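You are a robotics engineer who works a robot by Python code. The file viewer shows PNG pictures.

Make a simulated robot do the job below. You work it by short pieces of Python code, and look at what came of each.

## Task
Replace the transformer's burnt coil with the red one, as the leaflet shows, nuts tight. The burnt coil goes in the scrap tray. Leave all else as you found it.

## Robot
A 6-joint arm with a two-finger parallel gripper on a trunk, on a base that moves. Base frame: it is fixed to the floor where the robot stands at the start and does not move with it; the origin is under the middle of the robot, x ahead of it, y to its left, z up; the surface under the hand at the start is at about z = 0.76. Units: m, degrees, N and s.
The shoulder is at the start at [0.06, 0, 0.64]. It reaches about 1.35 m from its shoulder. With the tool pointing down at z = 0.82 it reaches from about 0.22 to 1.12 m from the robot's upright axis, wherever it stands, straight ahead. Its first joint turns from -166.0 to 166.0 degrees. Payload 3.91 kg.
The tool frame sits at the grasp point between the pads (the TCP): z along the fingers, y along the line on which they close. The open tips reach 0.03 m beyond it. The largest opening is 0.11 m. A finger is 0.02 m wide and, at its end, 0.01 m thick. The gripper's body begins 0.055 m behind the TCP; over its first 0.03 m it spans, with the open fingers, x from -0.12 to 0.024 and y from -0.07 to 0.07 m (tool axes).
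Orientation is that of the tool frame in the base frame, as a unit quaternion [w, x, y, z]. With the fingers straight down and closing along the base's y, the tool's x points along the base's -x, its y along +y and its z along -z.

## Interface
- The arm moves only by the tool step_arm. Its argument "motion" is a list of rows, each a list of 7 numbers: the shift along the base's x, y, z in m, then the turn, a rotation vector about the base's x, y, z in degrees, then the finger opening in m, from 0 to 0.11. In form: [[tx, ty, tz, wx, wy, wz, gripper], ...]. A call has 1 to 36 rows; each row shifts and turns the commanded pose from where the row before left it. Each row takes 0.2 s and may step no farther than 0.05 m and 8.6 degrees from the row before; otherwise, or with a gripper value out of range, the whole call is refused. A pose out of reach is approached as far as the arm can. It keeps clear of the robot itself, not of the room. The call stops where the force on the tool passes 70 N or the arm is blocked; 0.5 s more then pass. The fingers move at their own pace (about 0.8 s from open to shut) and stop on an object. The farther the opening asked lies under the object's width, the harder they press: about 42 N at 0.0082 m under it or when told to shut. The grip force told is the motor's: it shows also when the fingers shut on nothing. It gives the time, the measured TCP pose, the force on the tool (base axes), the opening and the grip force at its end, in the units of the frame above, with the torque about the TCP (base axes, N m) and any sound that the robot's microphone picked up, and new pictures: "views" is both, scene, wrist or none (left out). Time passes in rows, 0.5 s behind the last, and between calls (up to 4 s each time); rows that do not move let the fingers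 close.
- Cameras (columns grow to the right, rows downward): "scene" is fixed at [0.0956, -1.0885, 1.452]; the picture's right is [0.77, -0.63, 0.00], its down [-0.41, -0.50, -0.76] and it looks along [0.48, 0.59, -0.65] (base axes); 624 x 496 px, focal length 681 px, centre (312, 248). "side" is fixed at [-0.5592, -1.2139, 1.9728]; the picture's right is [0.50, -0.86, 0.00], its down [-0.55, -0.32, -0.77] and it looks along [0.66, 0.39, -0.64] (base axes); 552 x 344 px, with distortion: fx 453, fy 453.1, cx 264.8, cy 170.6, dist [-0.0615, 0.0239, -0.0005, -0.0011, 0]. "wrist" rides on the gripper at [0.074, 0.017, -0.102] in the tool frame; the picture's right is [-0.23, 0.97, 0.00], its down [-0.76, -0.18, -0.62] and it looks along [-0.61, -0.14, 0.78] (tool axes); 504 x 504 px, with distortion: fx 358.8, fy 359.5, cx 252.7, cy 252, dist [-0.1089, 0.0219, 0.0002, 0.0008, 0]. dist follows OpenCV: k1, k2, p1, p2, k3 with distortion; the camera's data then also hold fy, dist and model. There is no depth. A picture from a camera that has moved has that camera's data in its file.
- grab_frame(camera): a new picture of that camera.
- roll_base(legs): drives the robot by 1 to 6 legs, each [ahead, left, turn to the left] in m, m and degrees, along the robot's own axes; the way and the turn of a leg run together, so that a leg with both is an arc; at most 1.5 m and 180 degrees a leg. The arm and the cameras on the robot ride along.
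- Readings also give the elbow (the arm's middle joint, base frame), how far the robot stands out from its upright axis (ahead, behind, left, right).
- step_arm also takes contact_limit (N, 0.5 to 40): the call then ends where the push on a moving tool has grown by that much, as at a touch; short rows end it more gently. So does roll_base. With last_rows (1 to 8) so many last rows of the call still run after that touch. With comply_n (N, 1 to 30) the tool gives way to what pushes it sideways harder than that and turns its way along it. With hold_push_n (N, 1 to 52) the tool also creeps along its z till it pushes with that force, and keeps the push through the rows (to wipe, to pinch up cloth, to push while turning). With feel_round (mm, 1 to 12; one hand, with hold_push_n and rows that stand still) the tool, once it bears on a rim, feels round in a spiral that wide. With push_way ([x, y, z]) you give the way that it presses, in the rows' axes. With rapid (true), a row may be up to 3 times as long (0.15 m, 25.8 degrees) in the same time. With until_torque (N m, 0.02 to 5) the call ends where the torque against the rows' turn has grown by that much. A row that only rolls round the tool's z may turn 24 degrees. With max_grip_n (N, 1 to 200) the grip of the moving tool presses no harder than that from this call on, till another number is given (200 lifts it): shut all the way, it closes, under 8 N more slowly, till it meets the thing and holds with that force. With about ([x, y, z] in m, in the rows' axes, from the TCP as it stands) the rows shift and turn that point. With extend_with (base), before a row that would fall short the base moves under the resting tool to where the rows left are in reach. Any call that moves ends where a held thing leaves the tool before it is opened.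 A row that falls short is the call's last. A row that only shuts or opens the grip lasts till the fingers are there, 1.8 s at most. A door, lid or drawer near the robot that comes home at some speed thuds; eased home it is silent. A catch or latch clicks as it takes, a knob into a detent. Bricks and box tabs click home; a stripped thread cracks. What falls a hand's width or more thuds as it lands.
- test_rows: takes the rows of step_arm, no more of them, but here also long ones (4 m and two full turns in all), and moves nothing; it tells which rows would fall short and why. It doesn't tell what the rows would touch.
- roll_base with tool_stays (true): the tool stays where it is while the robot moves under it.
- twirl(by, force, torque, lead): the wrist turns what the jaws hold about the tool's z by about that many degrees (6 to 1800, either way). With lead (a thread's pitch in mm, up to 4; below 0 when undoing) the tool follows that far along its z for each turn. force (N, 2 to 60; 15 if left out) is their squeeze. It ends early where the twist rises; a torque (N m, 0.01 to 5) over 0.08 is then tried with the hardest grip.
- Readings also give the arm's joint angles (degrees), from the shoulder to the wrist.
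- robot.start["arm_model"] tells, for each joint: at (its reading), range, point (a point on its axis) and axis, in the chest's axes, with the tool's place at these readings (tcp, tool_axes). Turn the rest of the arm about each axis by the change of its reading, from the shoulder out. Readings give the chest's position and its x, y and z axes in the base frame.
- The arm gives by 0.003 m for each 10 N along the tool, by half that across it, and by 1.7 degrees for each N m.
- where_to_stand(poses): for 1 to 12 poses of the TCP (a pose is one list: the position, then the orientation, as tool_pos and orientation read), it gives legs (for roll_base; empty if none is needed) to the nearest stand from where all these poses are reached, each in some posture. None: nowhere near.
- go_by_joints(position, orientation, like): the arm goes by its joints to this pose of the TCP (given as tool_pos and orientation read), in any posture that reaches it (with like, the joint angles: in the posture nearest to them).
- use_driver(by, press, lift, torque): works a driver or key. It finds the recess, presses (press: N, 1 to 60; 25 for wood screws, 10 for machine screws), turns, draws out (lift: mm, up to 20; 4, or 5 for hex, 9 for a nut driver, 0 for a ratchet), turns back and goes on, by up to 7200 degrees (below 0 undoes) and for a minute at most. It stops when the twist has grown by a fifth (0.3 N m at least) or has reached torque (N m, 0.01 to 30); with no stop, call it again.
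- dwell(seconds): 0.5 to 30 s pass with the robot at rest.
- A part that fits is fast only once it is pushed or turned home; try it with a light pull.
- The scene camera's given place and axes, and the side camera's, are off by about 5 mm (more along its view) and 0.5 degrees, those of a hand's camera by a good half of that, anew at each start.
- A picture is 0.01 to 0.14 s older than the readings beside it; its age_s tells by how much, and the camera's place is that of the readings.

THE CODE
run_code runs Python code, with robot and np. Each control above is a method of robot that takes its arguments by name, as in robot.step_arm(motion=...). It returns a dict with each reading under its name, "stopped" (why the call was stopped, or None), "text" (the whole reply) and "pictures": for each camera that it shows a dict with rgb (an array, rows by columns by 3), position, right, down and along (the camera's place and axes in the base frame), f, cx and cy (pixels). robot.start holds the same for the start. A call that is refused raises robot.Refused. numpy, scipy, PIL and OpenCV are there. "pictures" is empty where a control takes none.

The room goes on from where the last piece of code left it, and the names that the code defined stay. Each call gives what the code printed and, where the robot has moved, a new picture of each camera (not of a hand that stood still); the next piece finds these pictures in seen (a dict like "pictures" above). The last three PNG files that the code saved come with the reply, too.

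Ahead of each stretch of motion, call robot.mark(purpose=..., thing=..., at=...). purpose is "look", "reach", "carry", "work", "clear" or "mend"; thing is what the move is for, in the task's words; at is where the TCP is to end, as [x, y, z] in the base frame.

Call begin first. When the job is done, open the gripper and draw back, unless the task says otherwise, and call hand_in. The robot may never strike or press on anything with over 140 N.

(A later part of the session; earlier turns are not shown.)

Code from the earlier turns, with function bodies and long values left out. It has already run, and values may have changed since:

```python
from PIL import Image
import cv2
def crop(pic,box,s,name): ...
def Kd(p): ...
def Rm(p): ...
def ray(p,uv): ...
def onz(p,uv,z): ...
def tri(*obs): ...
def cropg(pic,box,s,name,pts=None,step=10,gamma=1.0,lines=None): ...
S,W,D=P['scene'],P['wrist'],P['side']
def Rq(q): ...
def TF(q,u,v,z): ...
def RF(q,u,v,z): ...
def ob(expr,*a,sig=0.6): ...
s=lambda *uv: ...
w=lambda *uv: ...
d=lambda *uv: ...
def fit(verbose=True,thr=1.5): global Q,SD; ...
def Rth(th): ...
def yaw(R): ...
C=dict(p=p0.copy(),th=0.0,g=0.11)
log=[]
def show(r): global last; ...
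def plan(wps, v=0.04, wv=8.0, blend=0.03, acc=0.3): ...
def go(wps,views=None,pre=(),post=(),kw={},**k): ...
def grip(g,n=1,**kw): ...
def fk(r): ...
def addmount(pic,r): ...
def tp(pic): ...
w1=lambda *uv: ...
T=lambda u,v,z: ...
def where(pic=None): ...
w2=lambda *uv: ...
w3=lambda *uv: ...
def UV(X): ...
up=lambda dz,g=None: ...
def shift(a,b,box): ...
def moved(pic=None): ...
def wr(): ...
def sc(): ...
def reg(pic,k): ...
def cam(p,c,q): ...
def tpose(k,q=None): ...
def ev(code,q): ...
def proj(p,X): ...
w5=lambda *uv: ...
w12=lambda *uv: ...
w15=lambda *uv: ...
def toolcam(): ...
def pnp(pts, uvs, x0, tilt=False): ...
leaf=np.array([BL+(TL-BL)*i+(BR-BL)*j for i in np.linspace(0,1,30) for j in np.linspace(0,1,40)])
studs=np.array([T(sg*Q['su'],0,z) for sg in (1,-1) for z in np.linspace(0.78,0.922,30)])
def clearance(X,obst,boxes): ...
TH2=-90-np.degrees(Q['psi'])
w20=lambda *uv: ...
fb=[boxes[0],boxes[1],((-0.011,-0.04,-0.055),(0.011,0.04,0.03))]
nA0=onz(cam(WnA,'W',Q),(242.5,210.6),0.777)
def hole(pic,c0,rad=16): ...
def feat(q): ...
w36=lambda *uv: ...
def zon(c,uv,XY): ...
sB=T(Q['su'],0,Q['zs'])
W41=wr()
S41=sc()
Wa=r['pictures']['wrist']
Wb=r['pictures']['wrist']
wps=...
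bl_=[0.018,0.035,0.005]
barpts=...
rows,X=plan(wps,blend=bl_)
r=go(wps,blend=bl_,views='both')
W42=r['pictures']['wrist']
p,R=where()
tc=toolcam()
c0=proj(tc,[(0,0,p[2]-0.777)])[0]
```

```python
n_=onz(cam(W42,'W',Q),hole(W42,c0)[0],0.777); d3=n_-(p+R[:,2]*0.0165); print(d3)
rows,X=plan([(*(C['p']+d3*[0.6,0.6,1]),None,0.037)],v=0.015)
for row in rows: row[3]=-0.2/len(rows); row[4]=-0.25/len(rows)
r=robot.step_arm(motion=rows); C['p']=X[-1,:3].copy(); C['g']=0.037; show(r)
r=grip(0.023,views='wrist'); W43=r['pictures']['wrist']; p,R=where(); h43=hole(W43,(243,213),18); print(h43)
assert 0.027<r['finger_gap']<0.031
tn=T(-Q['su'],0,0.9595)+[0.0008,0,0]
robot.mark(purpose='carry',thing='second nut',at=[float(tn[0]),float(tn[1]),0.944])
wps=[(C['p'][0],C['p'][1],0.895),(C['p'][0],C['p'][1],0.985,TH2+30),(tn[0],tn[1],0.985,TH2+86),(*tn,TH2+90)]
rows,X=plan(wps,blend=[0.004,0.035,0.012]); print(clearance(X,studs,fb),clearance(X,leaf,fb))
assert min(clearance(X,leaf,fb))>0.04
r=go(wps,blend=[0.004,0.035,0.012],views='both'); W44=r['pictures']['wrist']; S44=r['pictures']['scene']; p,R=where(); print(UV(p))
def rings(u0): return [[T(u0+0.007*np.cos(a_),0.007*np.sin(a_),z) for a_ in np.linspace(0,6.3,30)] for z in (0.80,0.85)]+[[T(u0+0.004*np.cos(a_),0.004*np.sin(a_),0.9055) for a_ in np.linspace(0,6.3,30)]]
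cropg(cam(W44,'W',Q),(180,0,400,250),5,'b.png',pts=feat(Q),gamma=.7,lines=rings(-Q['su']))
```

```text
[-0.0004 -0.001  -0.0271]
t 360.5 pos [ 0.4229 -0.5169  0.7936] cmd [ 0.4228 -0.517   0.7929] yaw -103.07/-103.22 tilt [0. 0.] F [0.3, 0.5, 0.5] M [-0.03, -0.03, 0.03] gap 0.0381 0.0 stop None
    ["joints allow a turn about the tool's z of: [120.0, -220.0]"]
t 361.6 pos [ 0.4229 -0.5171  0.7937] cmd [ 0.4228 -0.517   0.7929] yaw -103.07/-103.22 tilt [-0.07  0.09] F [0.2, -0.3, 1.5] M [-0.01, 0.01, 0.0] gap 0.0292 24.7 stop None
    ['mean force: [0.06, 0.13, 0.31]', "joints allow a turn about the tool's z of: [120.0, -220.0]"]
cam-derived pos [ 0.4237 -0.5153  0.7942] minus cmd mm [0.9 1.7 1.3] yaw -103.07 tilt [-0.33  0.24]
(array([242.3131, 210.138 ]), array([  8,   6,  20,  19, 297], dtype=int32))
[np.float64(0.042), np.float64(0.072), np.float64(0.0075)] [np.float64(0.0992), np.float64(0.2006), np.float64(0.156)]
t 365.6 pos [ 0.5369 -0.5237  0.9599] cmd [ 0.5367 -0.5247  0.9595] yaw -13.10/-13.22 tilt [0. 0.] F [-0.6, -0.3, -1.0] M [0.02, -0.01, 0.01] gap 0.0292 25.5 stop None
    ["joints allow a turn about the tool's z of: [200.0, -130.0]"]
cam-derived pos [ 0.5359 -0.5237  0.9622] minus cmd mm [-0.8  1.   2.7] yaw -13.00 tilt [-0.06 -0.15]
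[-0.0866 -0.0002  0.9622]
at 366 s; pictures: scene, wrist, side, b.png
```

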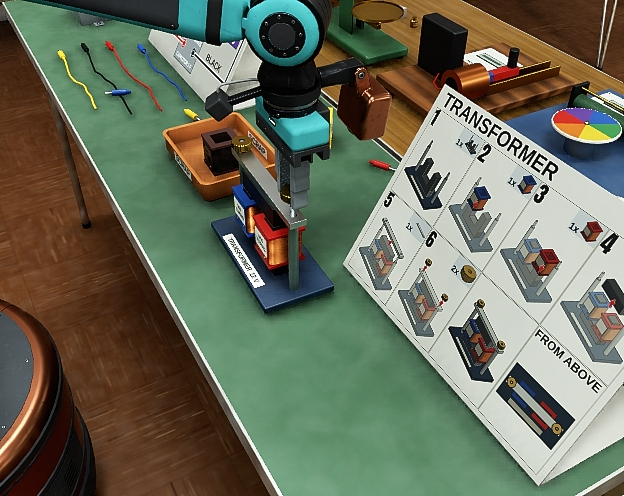

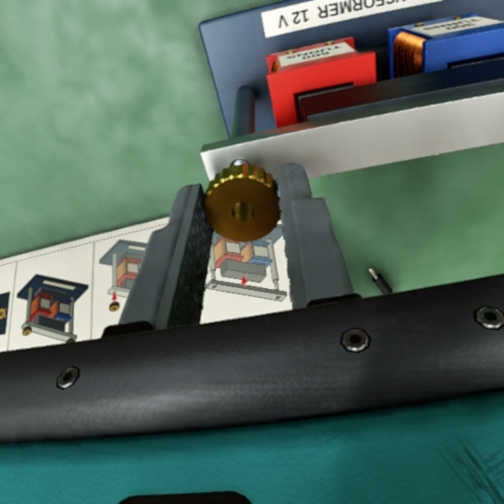

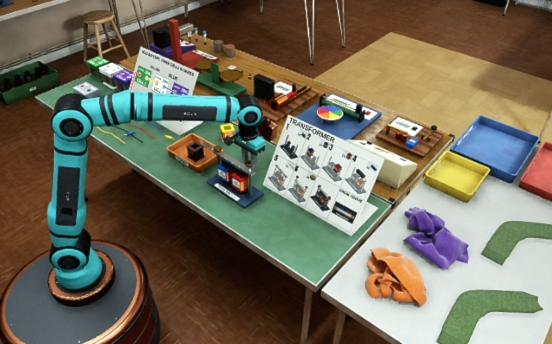

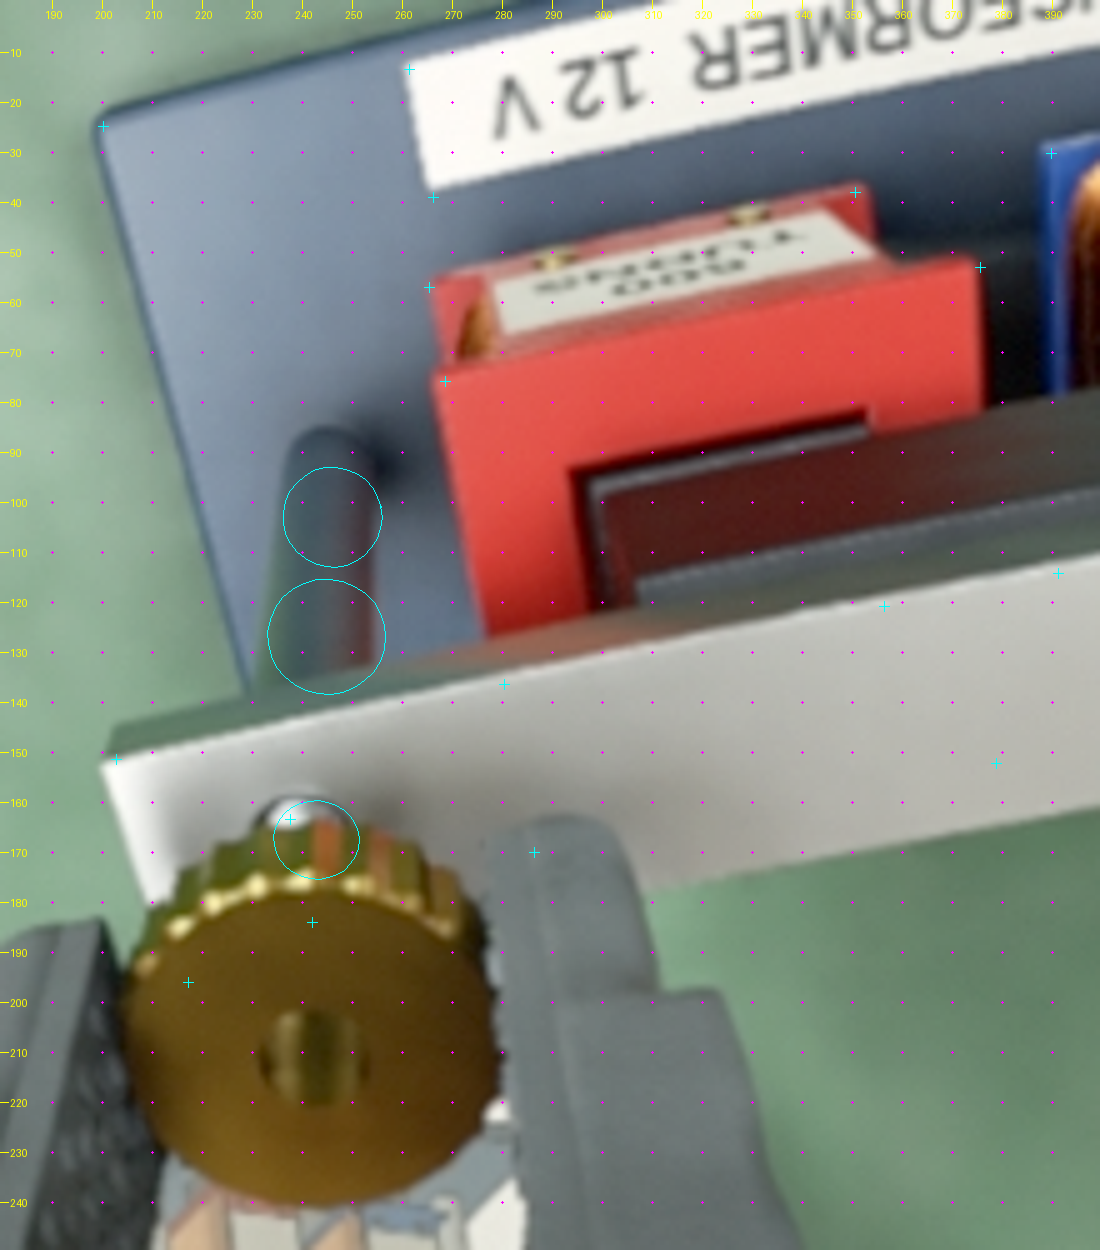

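```python
reg(W44,44); w44=lambda *uv:(W44,'W',uv)
ob('T(-bl,-bw,zb)',w44(198.5,23.8)); ob('T(-ll,lv0,zb)',w44(260,12.3)); ob('T(-ll,lv1,zb)',w44(265,37.8)); ob('T(-ku-kw_,-kw_,zy0)',w44(297.5,96.3),sig=.8); ob('T(-ku+kw_,-kw_,zy0)',w44(353.3,84.5),sig=.8); ob('T(cu-chu,-chv,zcb)',w44(387,28.3),sig=1.2)
fit(False)
p,R=tpose(44); c=cam(W44,'W',Q); sA=T(-Q['su'],0,Q['zs'])
print('post centre predicted',zon(c,(243.1,127),sA))
nt=onz(c,(242.3,210.7),p[2]-0.0172); nb=nt+R[:,2]*0.016; print(UV(nb),UV(sA),UV(p))
d3=sA-nb; d3[2]=0; assert np.linalg.norm(d3)<0.003
r=go([(*(C['p']+d3),)],v=0.002,acc=1,views='wrist'); W45=r['pictures']['wrist']; p2,R2=where(); print(UV(p2))
cc,sh=shift(W44,W45,(192,135,225,163)); print(cc,sh)
mv=onz(c,(205,150),0.9055)-onz(c,np.array((205,150))+sh,0.9055); res=d3-mv; res[2]=0; print('moved',mv,'left',res)
assert np.linalg.norm(res)<0.0013
a1=C['p']+res*0.8+[0,0,-0.0015]
r=go([(*a1,),(a1[0],a1[1],0.938)],v=0.0015,acc=1,blend=0.0002,kw=dict(contact_limit=4),views='both'); W46=r['pictures']['wrist']; S46=r['pictures']['scene']; p,R=where(); print(UV(p))
cropg(cam(W46,'W',Q),(160,100,330,260),6,'b.png',pts=feat(Q),gamma=.7,lines=rings(-Q['su']))
cropg(cam(S46,'S',Q),(265,170,325,230),14,'a.png',gamma=.7,step=5)
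```

```text
post centre predicted (np.float64(0.8513999999999999), array([243.1551, 127.0175]))
[-0.086  -0.0003  0.9291] [-0.0876  0.      0.9217] [-0.086   0.0003  0.9623]
t 366.1 pos [ 0.5357 -0.5264  0.9611] cmd [ 0.5366 -0.5263  0.9595] yaw -13.21/-13.22 tilt [-0.11  0.01] F [0.3, 0.1, 0.1] M [0.01, -0.02, 0.01] gap 0.0292 25.3 stop None
    ["joints allow a turn about the tool's z of: [200.0, -130.0]"]
cam-derived pos [ 0.5378 -0.5258  0.9617] minus cmd mm [1.2 0.5 2.2] yaw -13.16 tilt [-0.05 -0.16]
[-0.0881  0.0023  0.9617]
0.988 [ 3.   -2.71]
moved [ 0.0005 -0.0019  0.    ] left [-0.0006  0.0002  0.    ]
STOPPED; was to go to [ 0.5361 -0.5261  0.938 ]
t 369.1 pos [ 0.5352 -0.5241  0.9445] cmd [ 0.5352 -0.5241  0.9445] yaw -13.21/-13.22 tilt [-0.1   0.13] F [-1.5, 1.4, -1.0] M [0.04, 0.02, 0.0] gap 0.0292 25.1 stop stopped in row 13: the force on the tool changed by as much as was asked; the commanded pose now lies on the row's line, as far along as the tool got
    ["joints allow a turn about the tool's z of: [200.0, -130.0]", "stopped in row 13: the force on the tool changed by as much as was asked; the commanded pose now lies on the row's line, as far along as the tool got"]
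cam-derived pos [ 0.5361 -0.5253  0.9453] minus cmd mm [ 0.9 -1.2  0.8] yaw -13.17 tilt [-0.03 -0.09]
[-0.088   0.0005  0.9453]
at 369 s; pictures: scene, wrist, side, b.png, a.png
```

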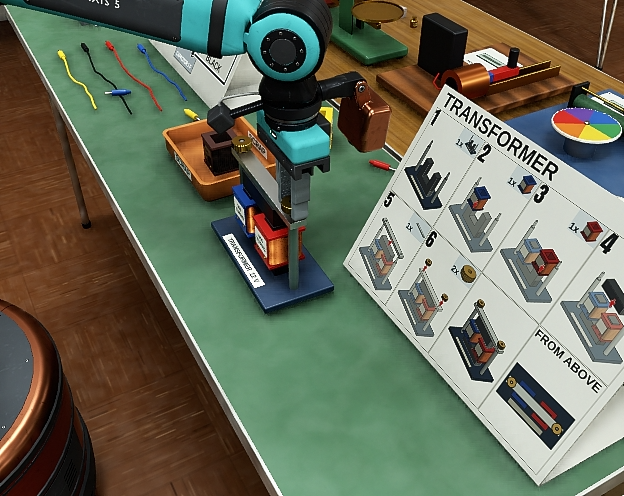

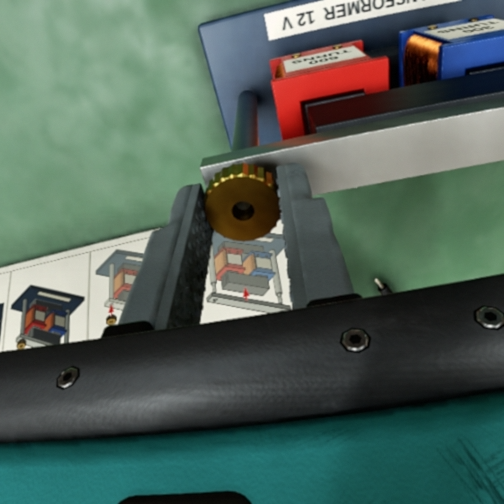

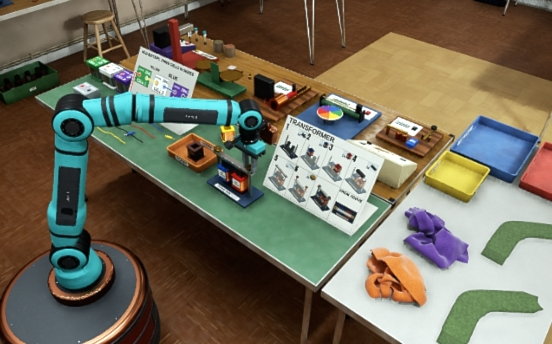

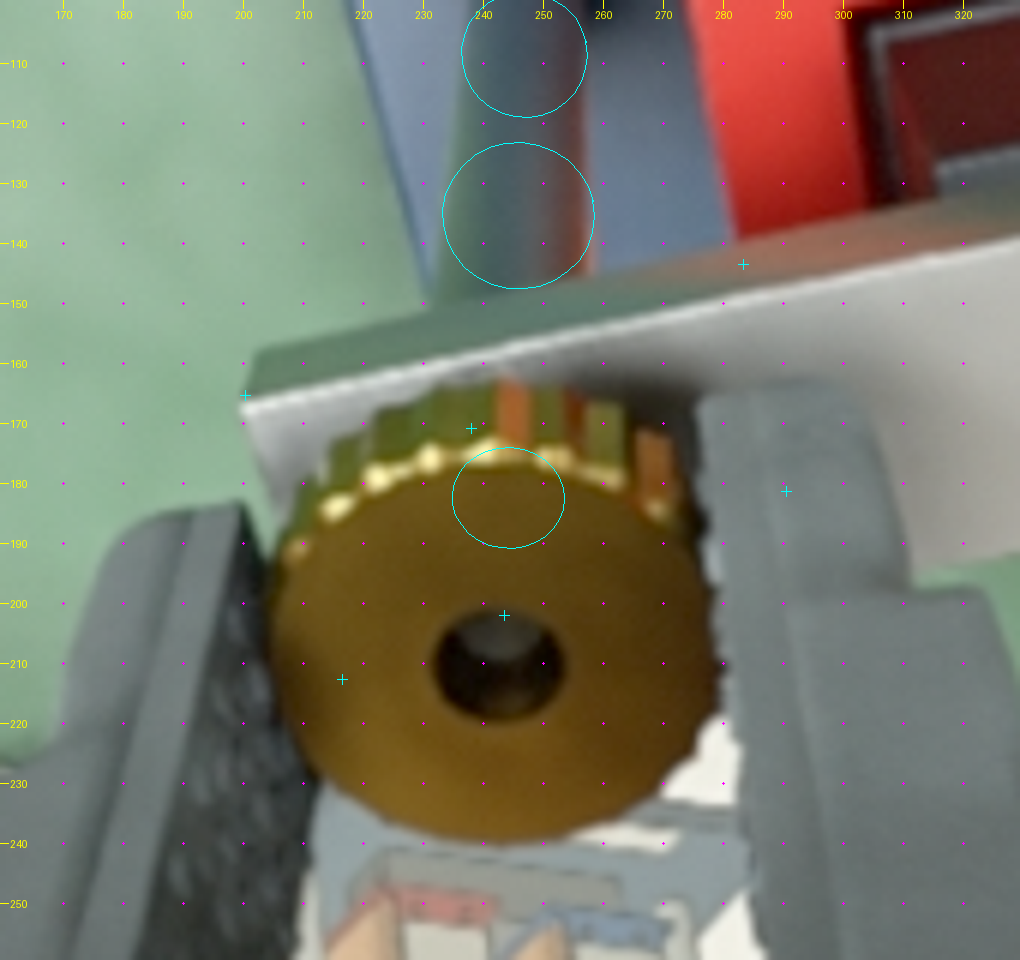

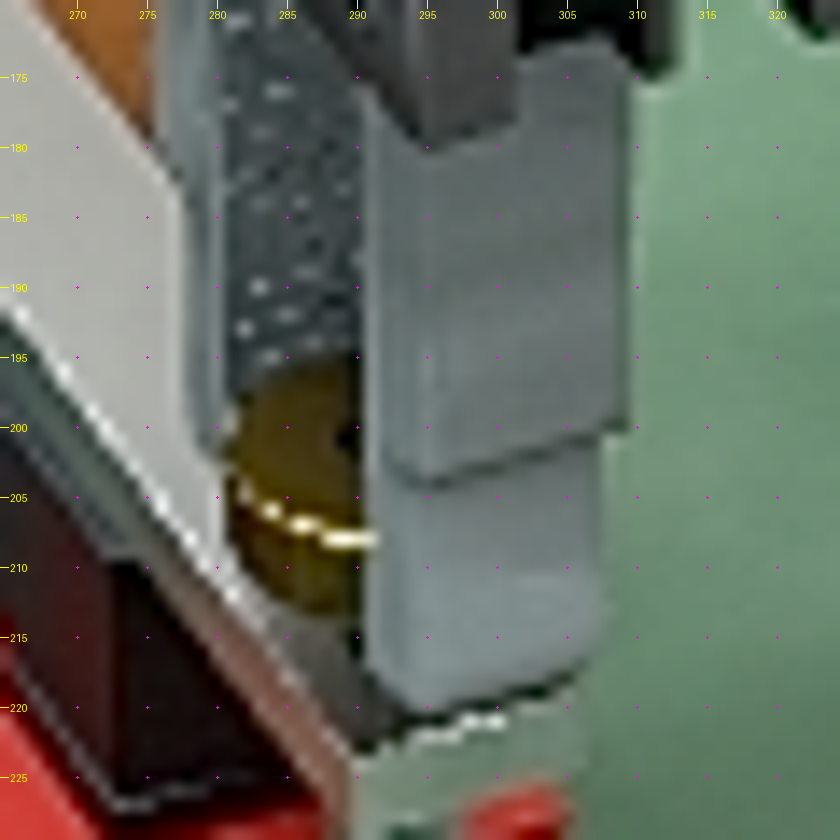

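```python
robot.mark(purpose='work',thing='second nut',at=[float(sA[0]),float(sA[1]),0.9385])
r=robot.twirl(by=1650,force=20,torque=0.4,lead=1.35); show(r)
W47=wr(); S47=sc(); p,R=where(W47); print(last['joint angles'])
cropg(cam(W47,'W',Q),(190,160,300,260),9,'b.png',pts=[sA],gamma=.8)
cropg(cam(S47,'S',Q),(220,120,320,240),8,'a.png',gamma=.6,pts=[T(i*Q['barl'],j*Q['barw'],Q['zbar']) for i in (1,-1) for j in (1,-1)])
```

```text
t 426.9 pos [ 0.5363 -0.5252  0.9391] cmd [ 0.5352 -0.5241  0.9445] yaw 166.22/-13.22 tilt [-0.94 -0.12] F [0.4, -1.2, -0.1] M [0.01, 0.0, -0.02] gap 0.0454 0.0 stop None
    ['mean force: [-0.16, 0.82, -0.74]', 'fingers rolled: 1440.0', 'strokes: 9']
cam-derived pos [ 0.5356 -0.5257  0.9393] minus cmd mm [ 0.4 -1.6 -5.2] yaw 166.24 tilt [-0.91 -0.12]
[47.7, 11.2, 0.0, 90.4, -0.8, 78.7, 146.3]
at 427 s; pictures: scene, wrist, side, b.png, a.png
```

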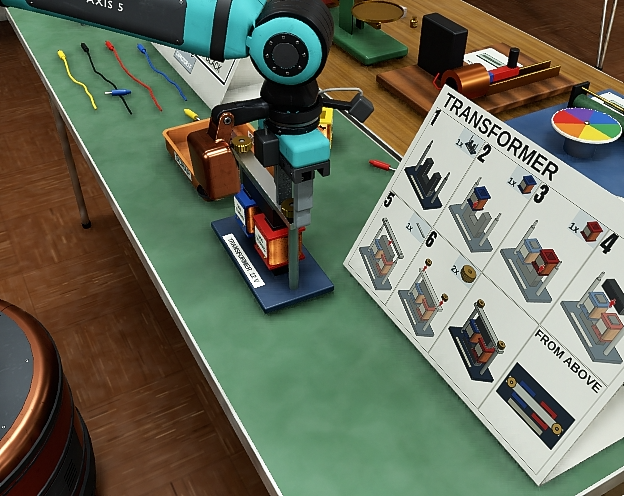

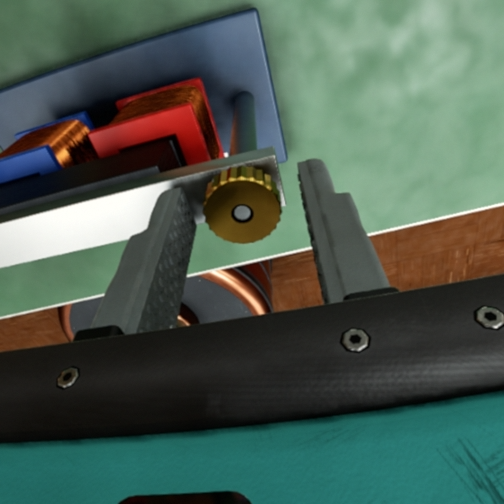

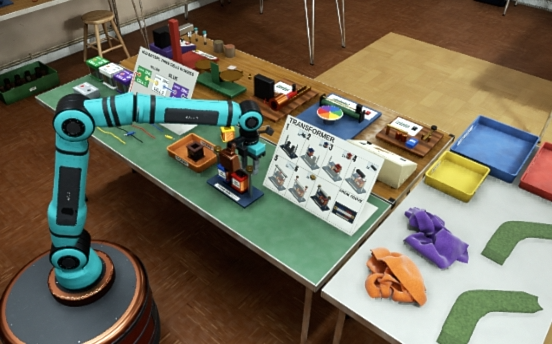

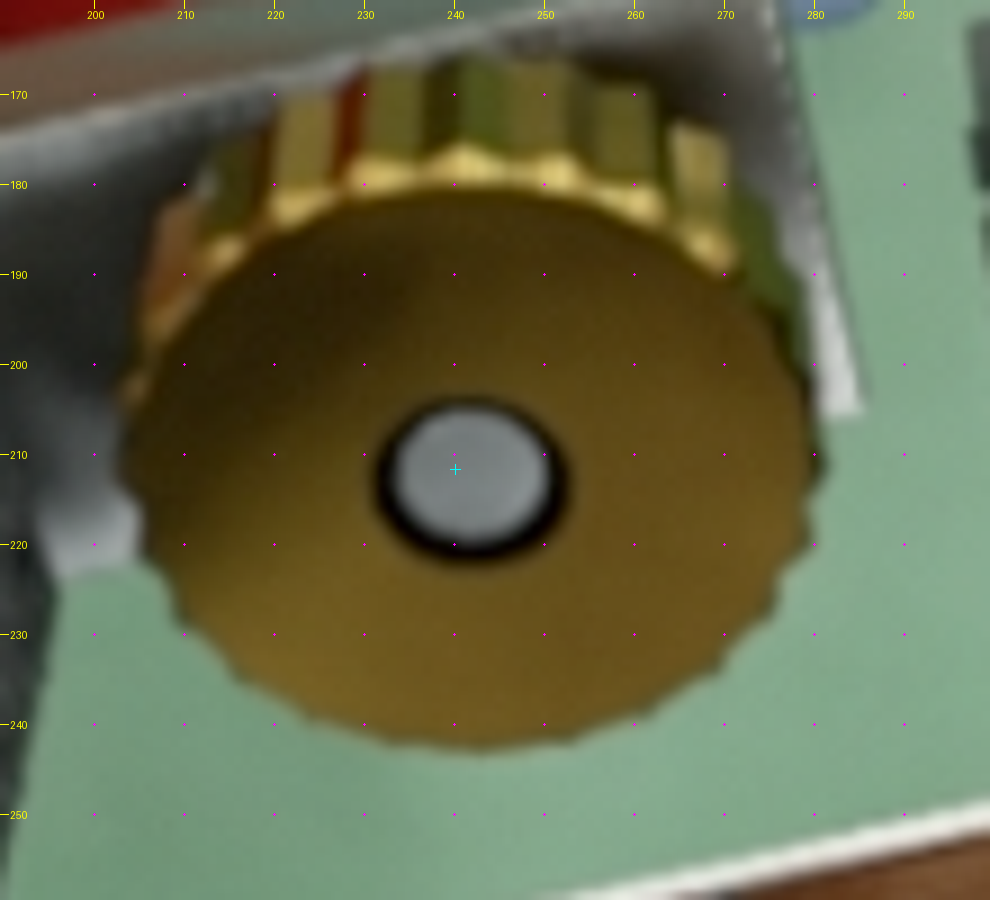

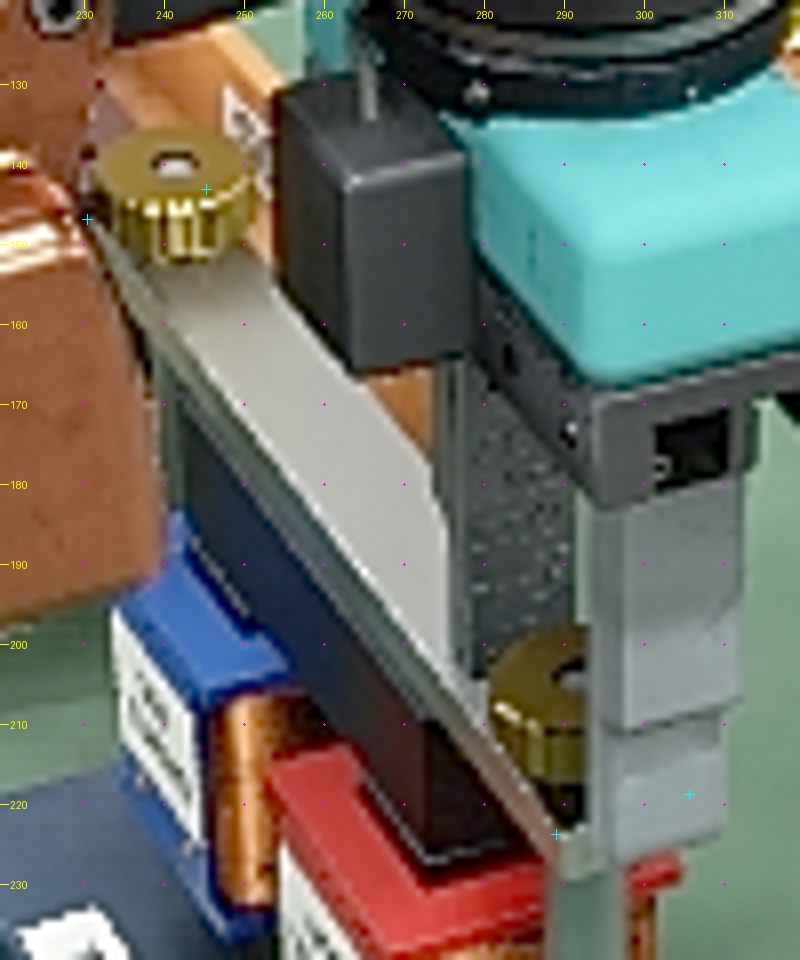

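```python
C.update(p=np.array([0.536,-0.525,0.939]),th=-193.8,g=0.045)
r=grip(0.016,n=2,views='wrist'); Wa=r['pictures']['wrist']
r=robot.step_arm(motion=[[0,0,0,0,0,-2.5,0.016]]*9,until_torque=0.55,views='wrist'); show(r); Wb=r['pictures']['wrist']; where()
cropg(Wa,(190,160,300,260),7,'a.png',gamma=.6); cropg(Wb,(190,160,300,260),7,'b.png',gamma=.6)
```

```text
t 427.7 pos [ 0.5361 -0.5247  0.9386] cmd [ 0.536 -0.525  0.939] yaw 166.22/-193.80 tilt [-0.94 -0.12] F [1.0, 0.4, 0.3] M [-0.05, 0.0, -0.01] gap 0.029 42.1 stop None
    ['mean force: [0.57, 0.04, 0.41]', "joints allow a turn about the tool's z of: [20.0, -310.0]"]
t 430.2 pos [ 0.5367 -0.5252  0.9386] cmd [ 0.536 -0.525  0.939] yaw 144.11/-193.80 tilt [-0.76  0.25] F [0.4, -0.2, 2.0] M [0.0, 0.03, 0.13] gap 0.0286 42.4 stop None
    ["joints allow a turn about the tool's z of: [0.0, -340.0]"]
cam-derived pos [ 0.536  -0.5249  0.9388] minus cmd mm [ 0.   0.1 -0.2] yaw 144.14 tilt [-0.65  0.37]
at 430 s; pictures: scene, wrist, side, a.png, b.png
```

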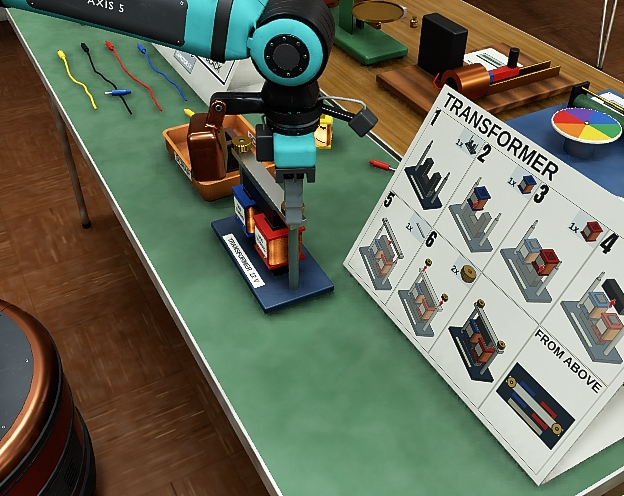

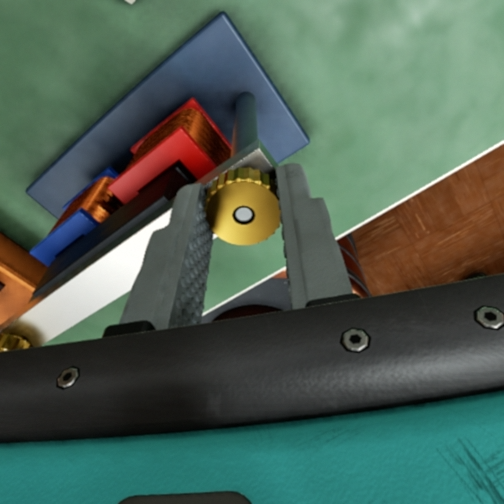

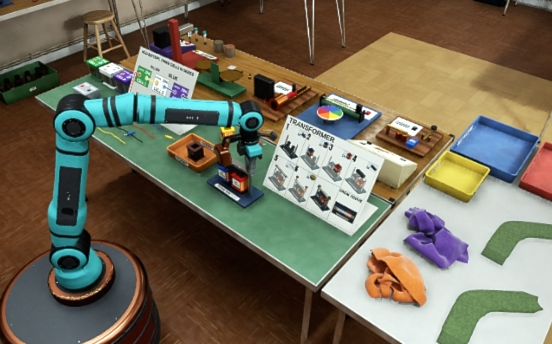

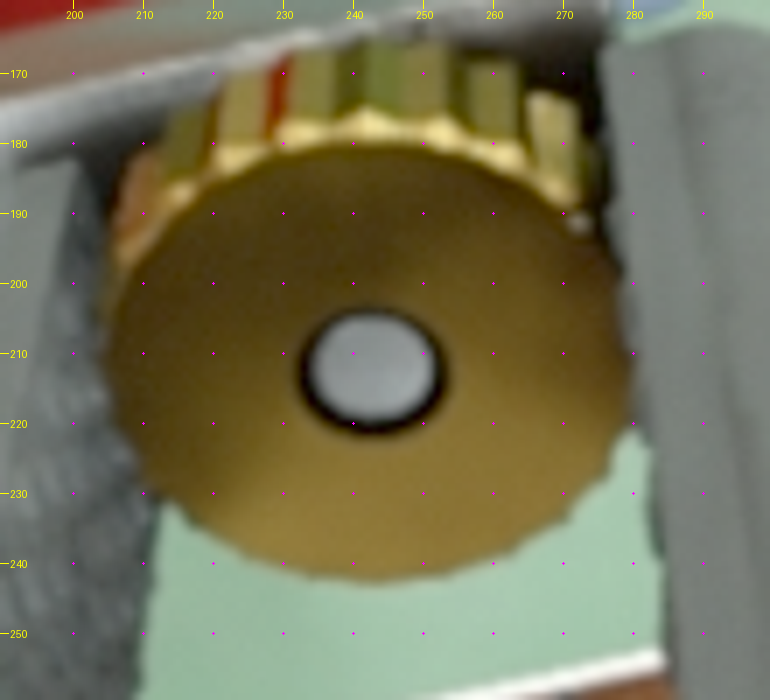

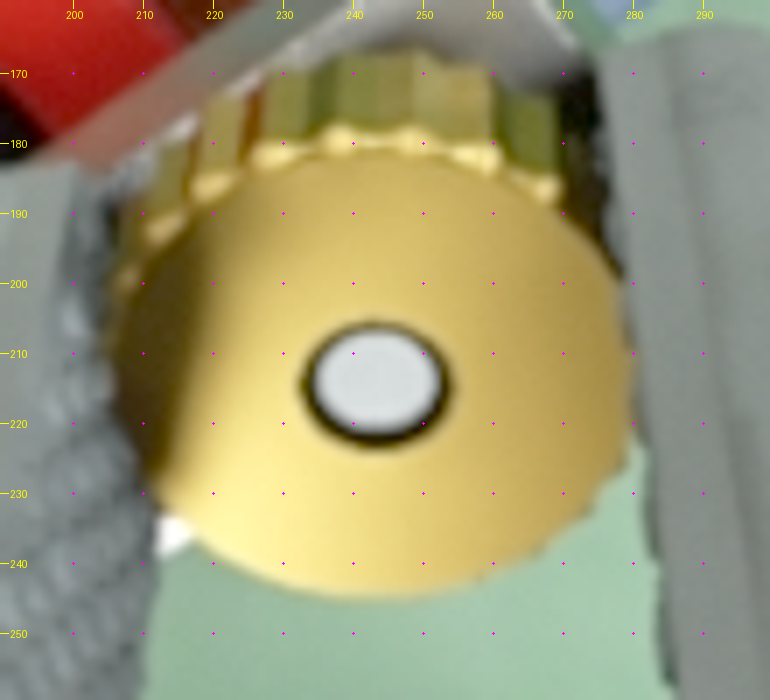

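```python
C['th']=-216.3
r=grip(0.04)
r=robot.step_arm(motion=[[0,0,0,0,0,a_,0.04] for a_ in (4,8,8.5,8.5,8.5,8.5,8.5,8.5,8.5,8.5,7,3)],views='wrist'); C['th']+=90; show(r); where(); Wc=r['pictures']['wrist']
r=grip(0.016,n=2,views='wrist'); Wa=r['pictures']['wrist']
r=robot.step_arm(motion=[[0,0,0,0,0,-3,0.016]]*27,until_torque=0.4,views='wrist'); show(r); Wb=r['pictures']['wrist']; where()
cropg(Wa,(190,160,300,260),7,'a.png',gamma=.6); cropg(Wb,(190,160,300,260),7,'b.png',gamma=.6)
```

```text
t 430.9 pos [ 0.5358 -0.5265  0.9381] cmd [ 0.536 -0.525  0.939] yaw 143.38/-216.30 tilt [-0.83  0.4 ] F [0.3, 0.9, 0.2] M [-0.02, 0.02, -0.03] gap 0.0404 0.0 stop None
    ['mean force: [0.04, 0.47, 0.49]', "joints allow a turn about the tool's z of: [0.0, -340.0]"]
t 433.8 pos [ 0.5358 -0.5269  0.9381] cmd [ 0.536 -0.525  0.939] yaw -126.26/-126.30 tilt [-0.3  -0.67] F [-0.3, -0.4, -0.7] M [-0.04, -0.02, 0.01] gap 0.0404 0.0 stop None
    ["joints allow a turn about the tool's z of: [90.0, -250.0]"]
cam-derived pos [ 0.5347 -0.5268  0.9391] minus cmd mm [-1.3 -1.8  0.1] yaw -126.23 tilt [-0.27 -0.52]
t 434.6 pos [ 0.5352 -0.5247  0.9395] cmd [ 0.536 -0.525  0.939] yaw -126.26/-126.30 tilt [-0.25 -0.51] F [-0.8, 1.2, -0.4] M [0.02, 0.03, 0.01] gap 0.0284 42.7 stop None
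    ['mean force: [-0.77, 1.14, -0.21]', "joints allow a turn about the tool's z of: [90.0, -250.0]"]
t 437.1 pos [ 0.5356 -0.5244  0.9395] cmd [ 0.536 -0.525  0.939] yaw -146.76/-126.30 tilt [-0.48 -0.38] F [-1.0, 1.9, 0.0] M [0.02, -0.01, -0.34] gap 0.0268 42.4 stop stopped in row 8: the torque grew by the amount asked; the commanded pose is now the measured one
    ["joints allow a turn about the tool's z of: [70.0, -270.0]", 'stopped in row 8: the torque grew by the amount asked; the commanded pose is now the measured one']
cam-derived pos [ 0.5351 -0.5258  0.9392] minus cmd mm [-0.9 -0.8  0.2] yaw -146.59 tilt [-0.53 -0.44]
at 437 s; pictures: scene, wrist, side, a.png, b.png
```

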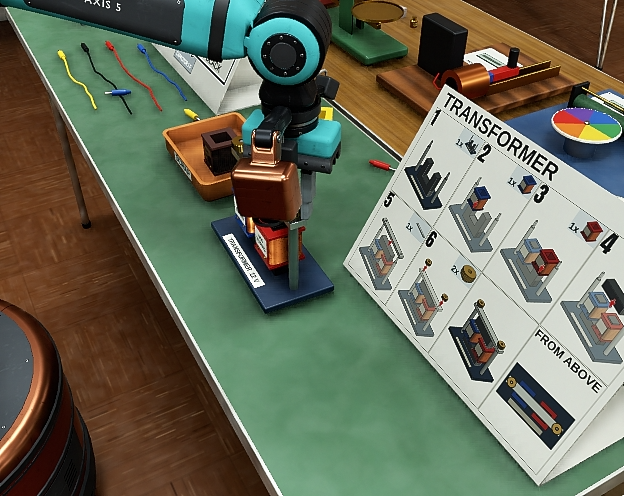

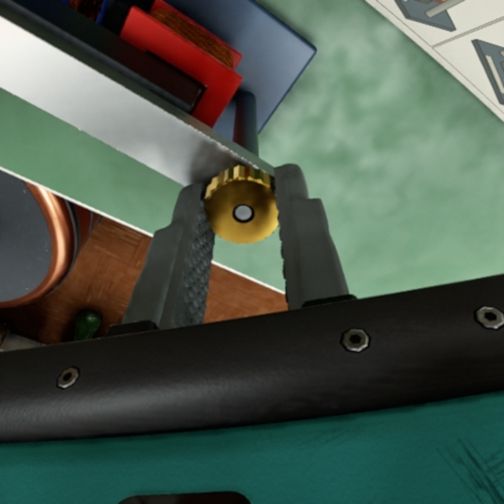

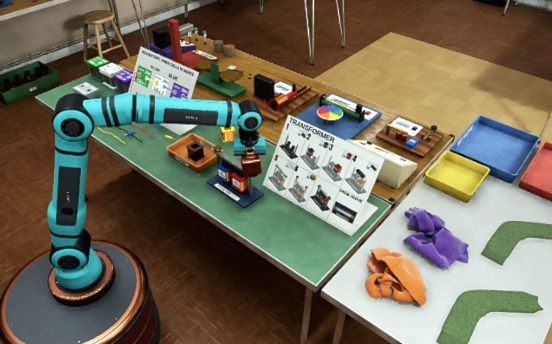

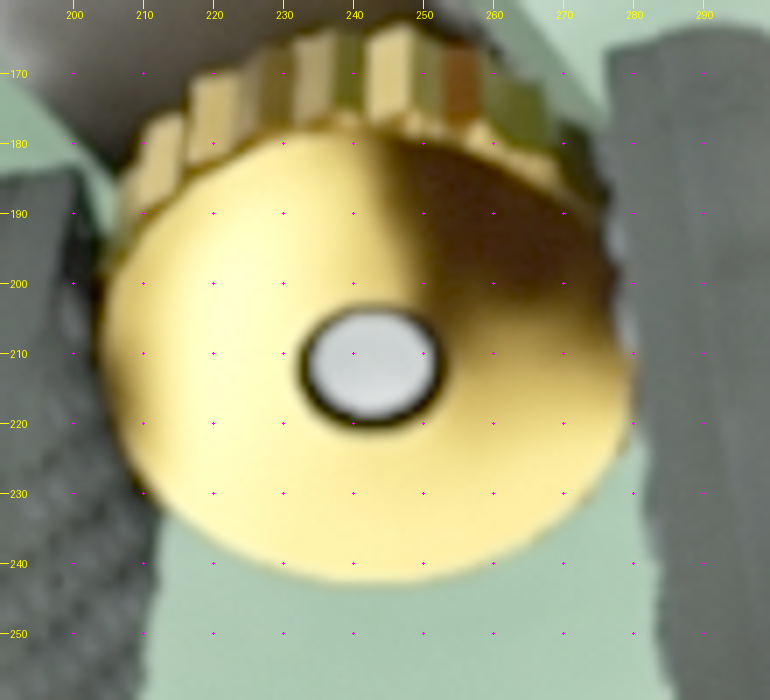

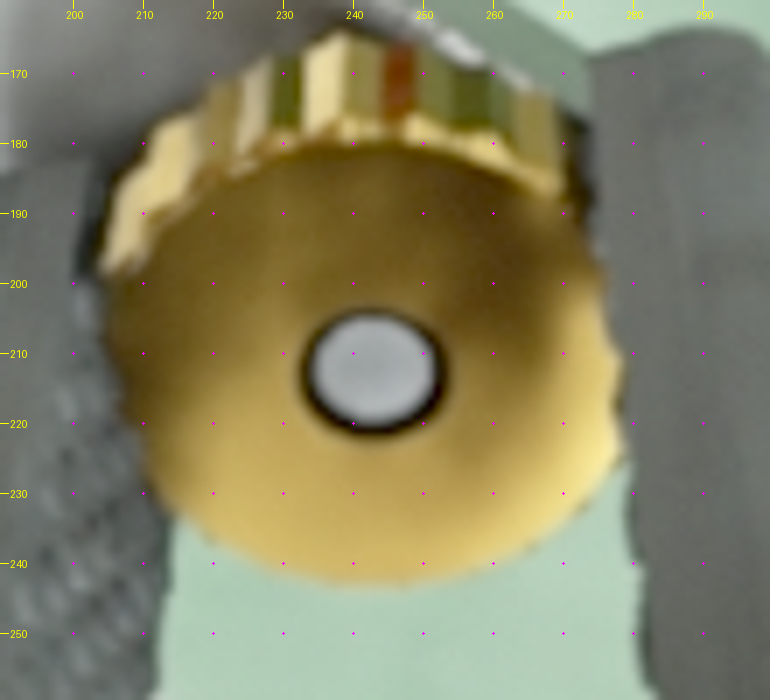

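```python
ims=[Wb]; Ms=[]
for k in range(4):
    r=robot.step_arm(motion=[[0,0,0,0,0,-0.6,0.016]]*(3 if k==0 else 2),views='wrist'); show(r); ims.append(r['pictures']['wrist'])
    if r['moment'][2]>0.55: break
im=np.concatenate([w_['rgb'][160:192,195:290] for w_ in ims],0)
Image.fromarray(im).resize((im.shape[1]*8,im.shape[0]*8),Image.BICUBIC).save('a.png'); moved()
```

```text
t 437.9 pos [ 0.5356 -0.5244  0.9395] cmd [ 0.536 -0.525  0.939] yaw -146.75/-126.30 tilt [-0.52 -0.27] F [-1.3, 1.1, 0.6] M [-0.12, -0.07, 0.36] gap 0.0268 41.8 stop None
    ["joints allow a turn about the tool's z of: [70.0, -270.0]"]
t 438.6 pos [ 0.5356 -0.5244  0.9395] cmd [ 0.536 -0.525  0.939] yaw -148.09/-126.30 tilt [-0.63 -0.3 ] F [-1.1, 2.2, 0.1] M [0.1, -0.09, 0.41] gap 0.0268 42.1 stop None
    ["joints allow a turn about the tool's z of: [70.0, -270.0]"]
t 439.3 pos [ 0.5356 -0.5245  0.9395] cmd [ 0.536 -0.525  0.939] yaw -149.26/-126.30 tilt [-0.52 -0.26] F [-2.7, 1.6, 0.0] M [-0.08, -0.06, 0.45] gap 0.0268 41.7 stop None
    ["joints allow a turn about the tool's z of: [70.0, -270.0]"]
t 440.0 pos [ 0.5355 -0.5245  0.9395] cmd [ 0.536 -0.525  0.939] yaw -150.45/-126.30 tilt [-0.41 -0.23] F [0.0, -0.1, 0.3] M [0.07, 0.15, 0.48] gap 0.0268 41.6 stop None
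    ["joints allow a turn about the tool's z of: [60.0, -270.0]"]
(215, 228, 240, 252) (0.998, array([ 0.06, -0.02], dtype=float32))
(245, 272, 270, 294) (0.999, array([0.04, 0.06], dtype=float32))
(255, 298, 280, 320) (0.994, array([ 0.06, -0.03], dtype=float32))
(320, 275, 340, 295) (0.997, array([0.01, 0.03], dtype=float32))
at 440 s; pictures: scene, wrist, side, a.png
```

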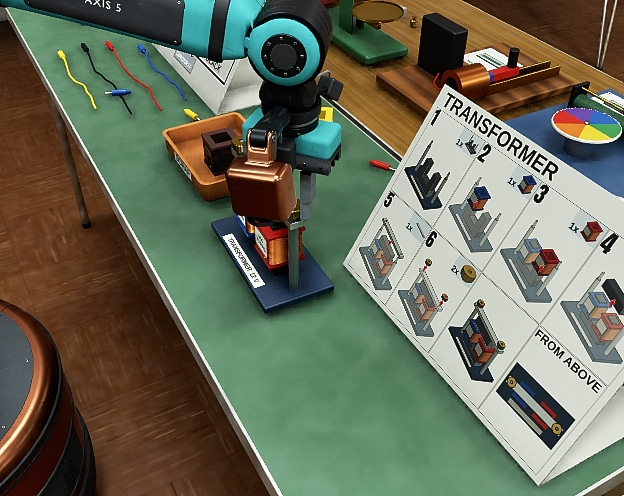

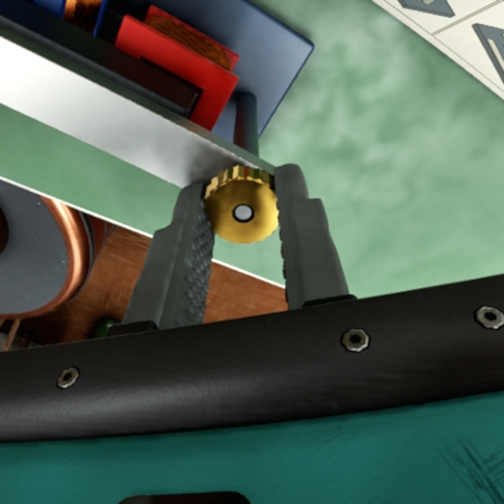

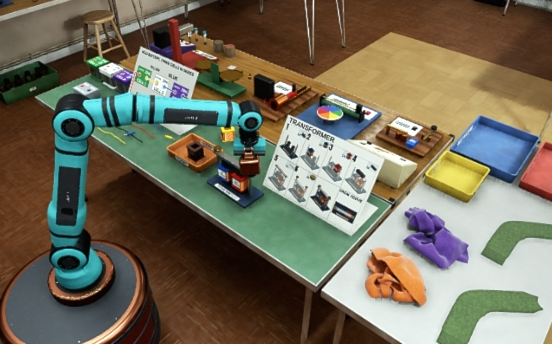

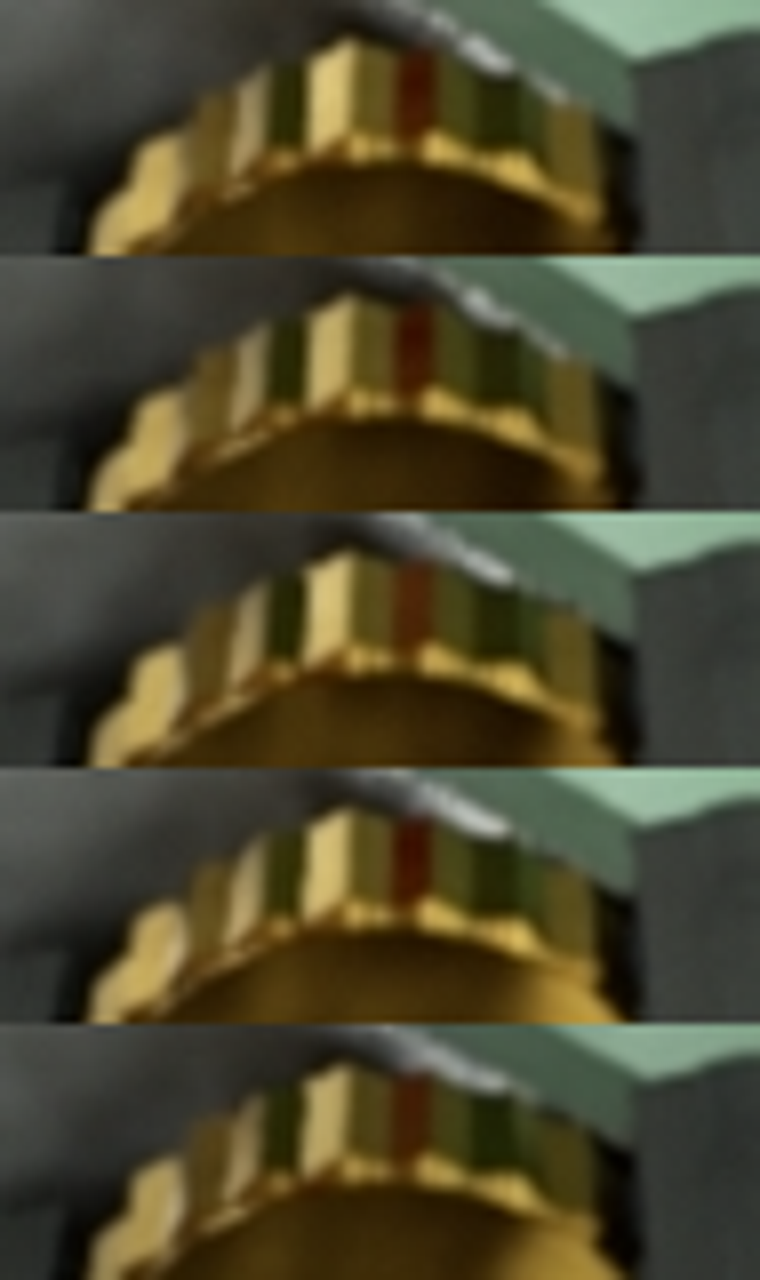

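```python
C.update(p=np.array([0.5356,-0.525,0.9393]),th=-151,g=0.016)
end=T(-0.06,-0.09,1.07)
robot.mark(purpose='clear',thing='second nut',at=[float(x) for x in end])
r=grip(0.046)
r=go([(C['p'][0],C['p'][1],1.0,None,0.07),(*end,None,0.11)],blend=0.025,v=0.03,views='both'); SF=r['pictures']['scene']; WF=r['pictures']['wrist']
moved(SF)
crop(SF,(150,90,410,320),4,'a.png')
df=np.abs(cv2.GaussianBlur(SF['rgb'],(0,0),1).astype(int)-cv2.GaussianBlur(S['rgb'],(0,0),1).astype(int)).max(2)
DF=robot.grab_frame(camera='side')['pictures']['side']
df2=np.abs(cv2.GaussianBlur(DF['rgb'],(0,0),1).astype(int)-cv2.GaussianBlur(D['rgb'],(0,0),1).astype(int)).max(2)
o=np.zeros((496,624+552),np.uint8); o[:,:624]=np.clip(df*3,0,255); o[:344,624:]=np.clip(df2*3,0,255)
Image.fromarray(o).save('b.png'); crop(DF,(150,110,280,220),8,'c.png')
print([l for _,_,r_ in log for l in r_['text'].split('\n') if any(k in l.lower() for k in ('sound','thud','crack','click','heard'))])
```

```text
t 440.6 pos [ 0.5358 -0.5245  0.938 ] cmd [ 0.5356 -0.525   0.9393] yaw -151.40/-151.00 tilt [-0.8  -0.56] F [-0.2, 0.4, -0.3] M [0.01, -0.01, 0.02] gap 0.0459 0.0 stop None
    ['mean force: [-0.3, 0.46, 0.43]', "joints allow a turn about the tool's z of: [60.0, -270.0]"]
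t 442.9 pos [ 0.4541 -0.4771  1.0703] cmd [ 0.4545 -0.4773  1.07  ] yaw -151.40/-151.00 tilt [-0.55 -0.61] F [-0.1, 0.1, -0.8] M [0.02, -0.02, -0.04] gap 0.11 0.1 stop None
    ["joints allow a turn about the tool's z of: [70.0, -270.0]"]
(215, 228, 240, 252) (0.999, array([0.02, 0.01], dtype=float32))
(245, 272, 270, 294) (1.0, array([0.04, 0.01], dtype=float32))
(255, 298, 280, 320) (0.985, array([0.15, 0.13], dtype=float32))
(320, 275, 340, 295) (0.995, array([0.09, 0.05], dtype=float32))
[]
at 443 s; pictures: scene, wrist, side, a.png, b.png, c.png
```

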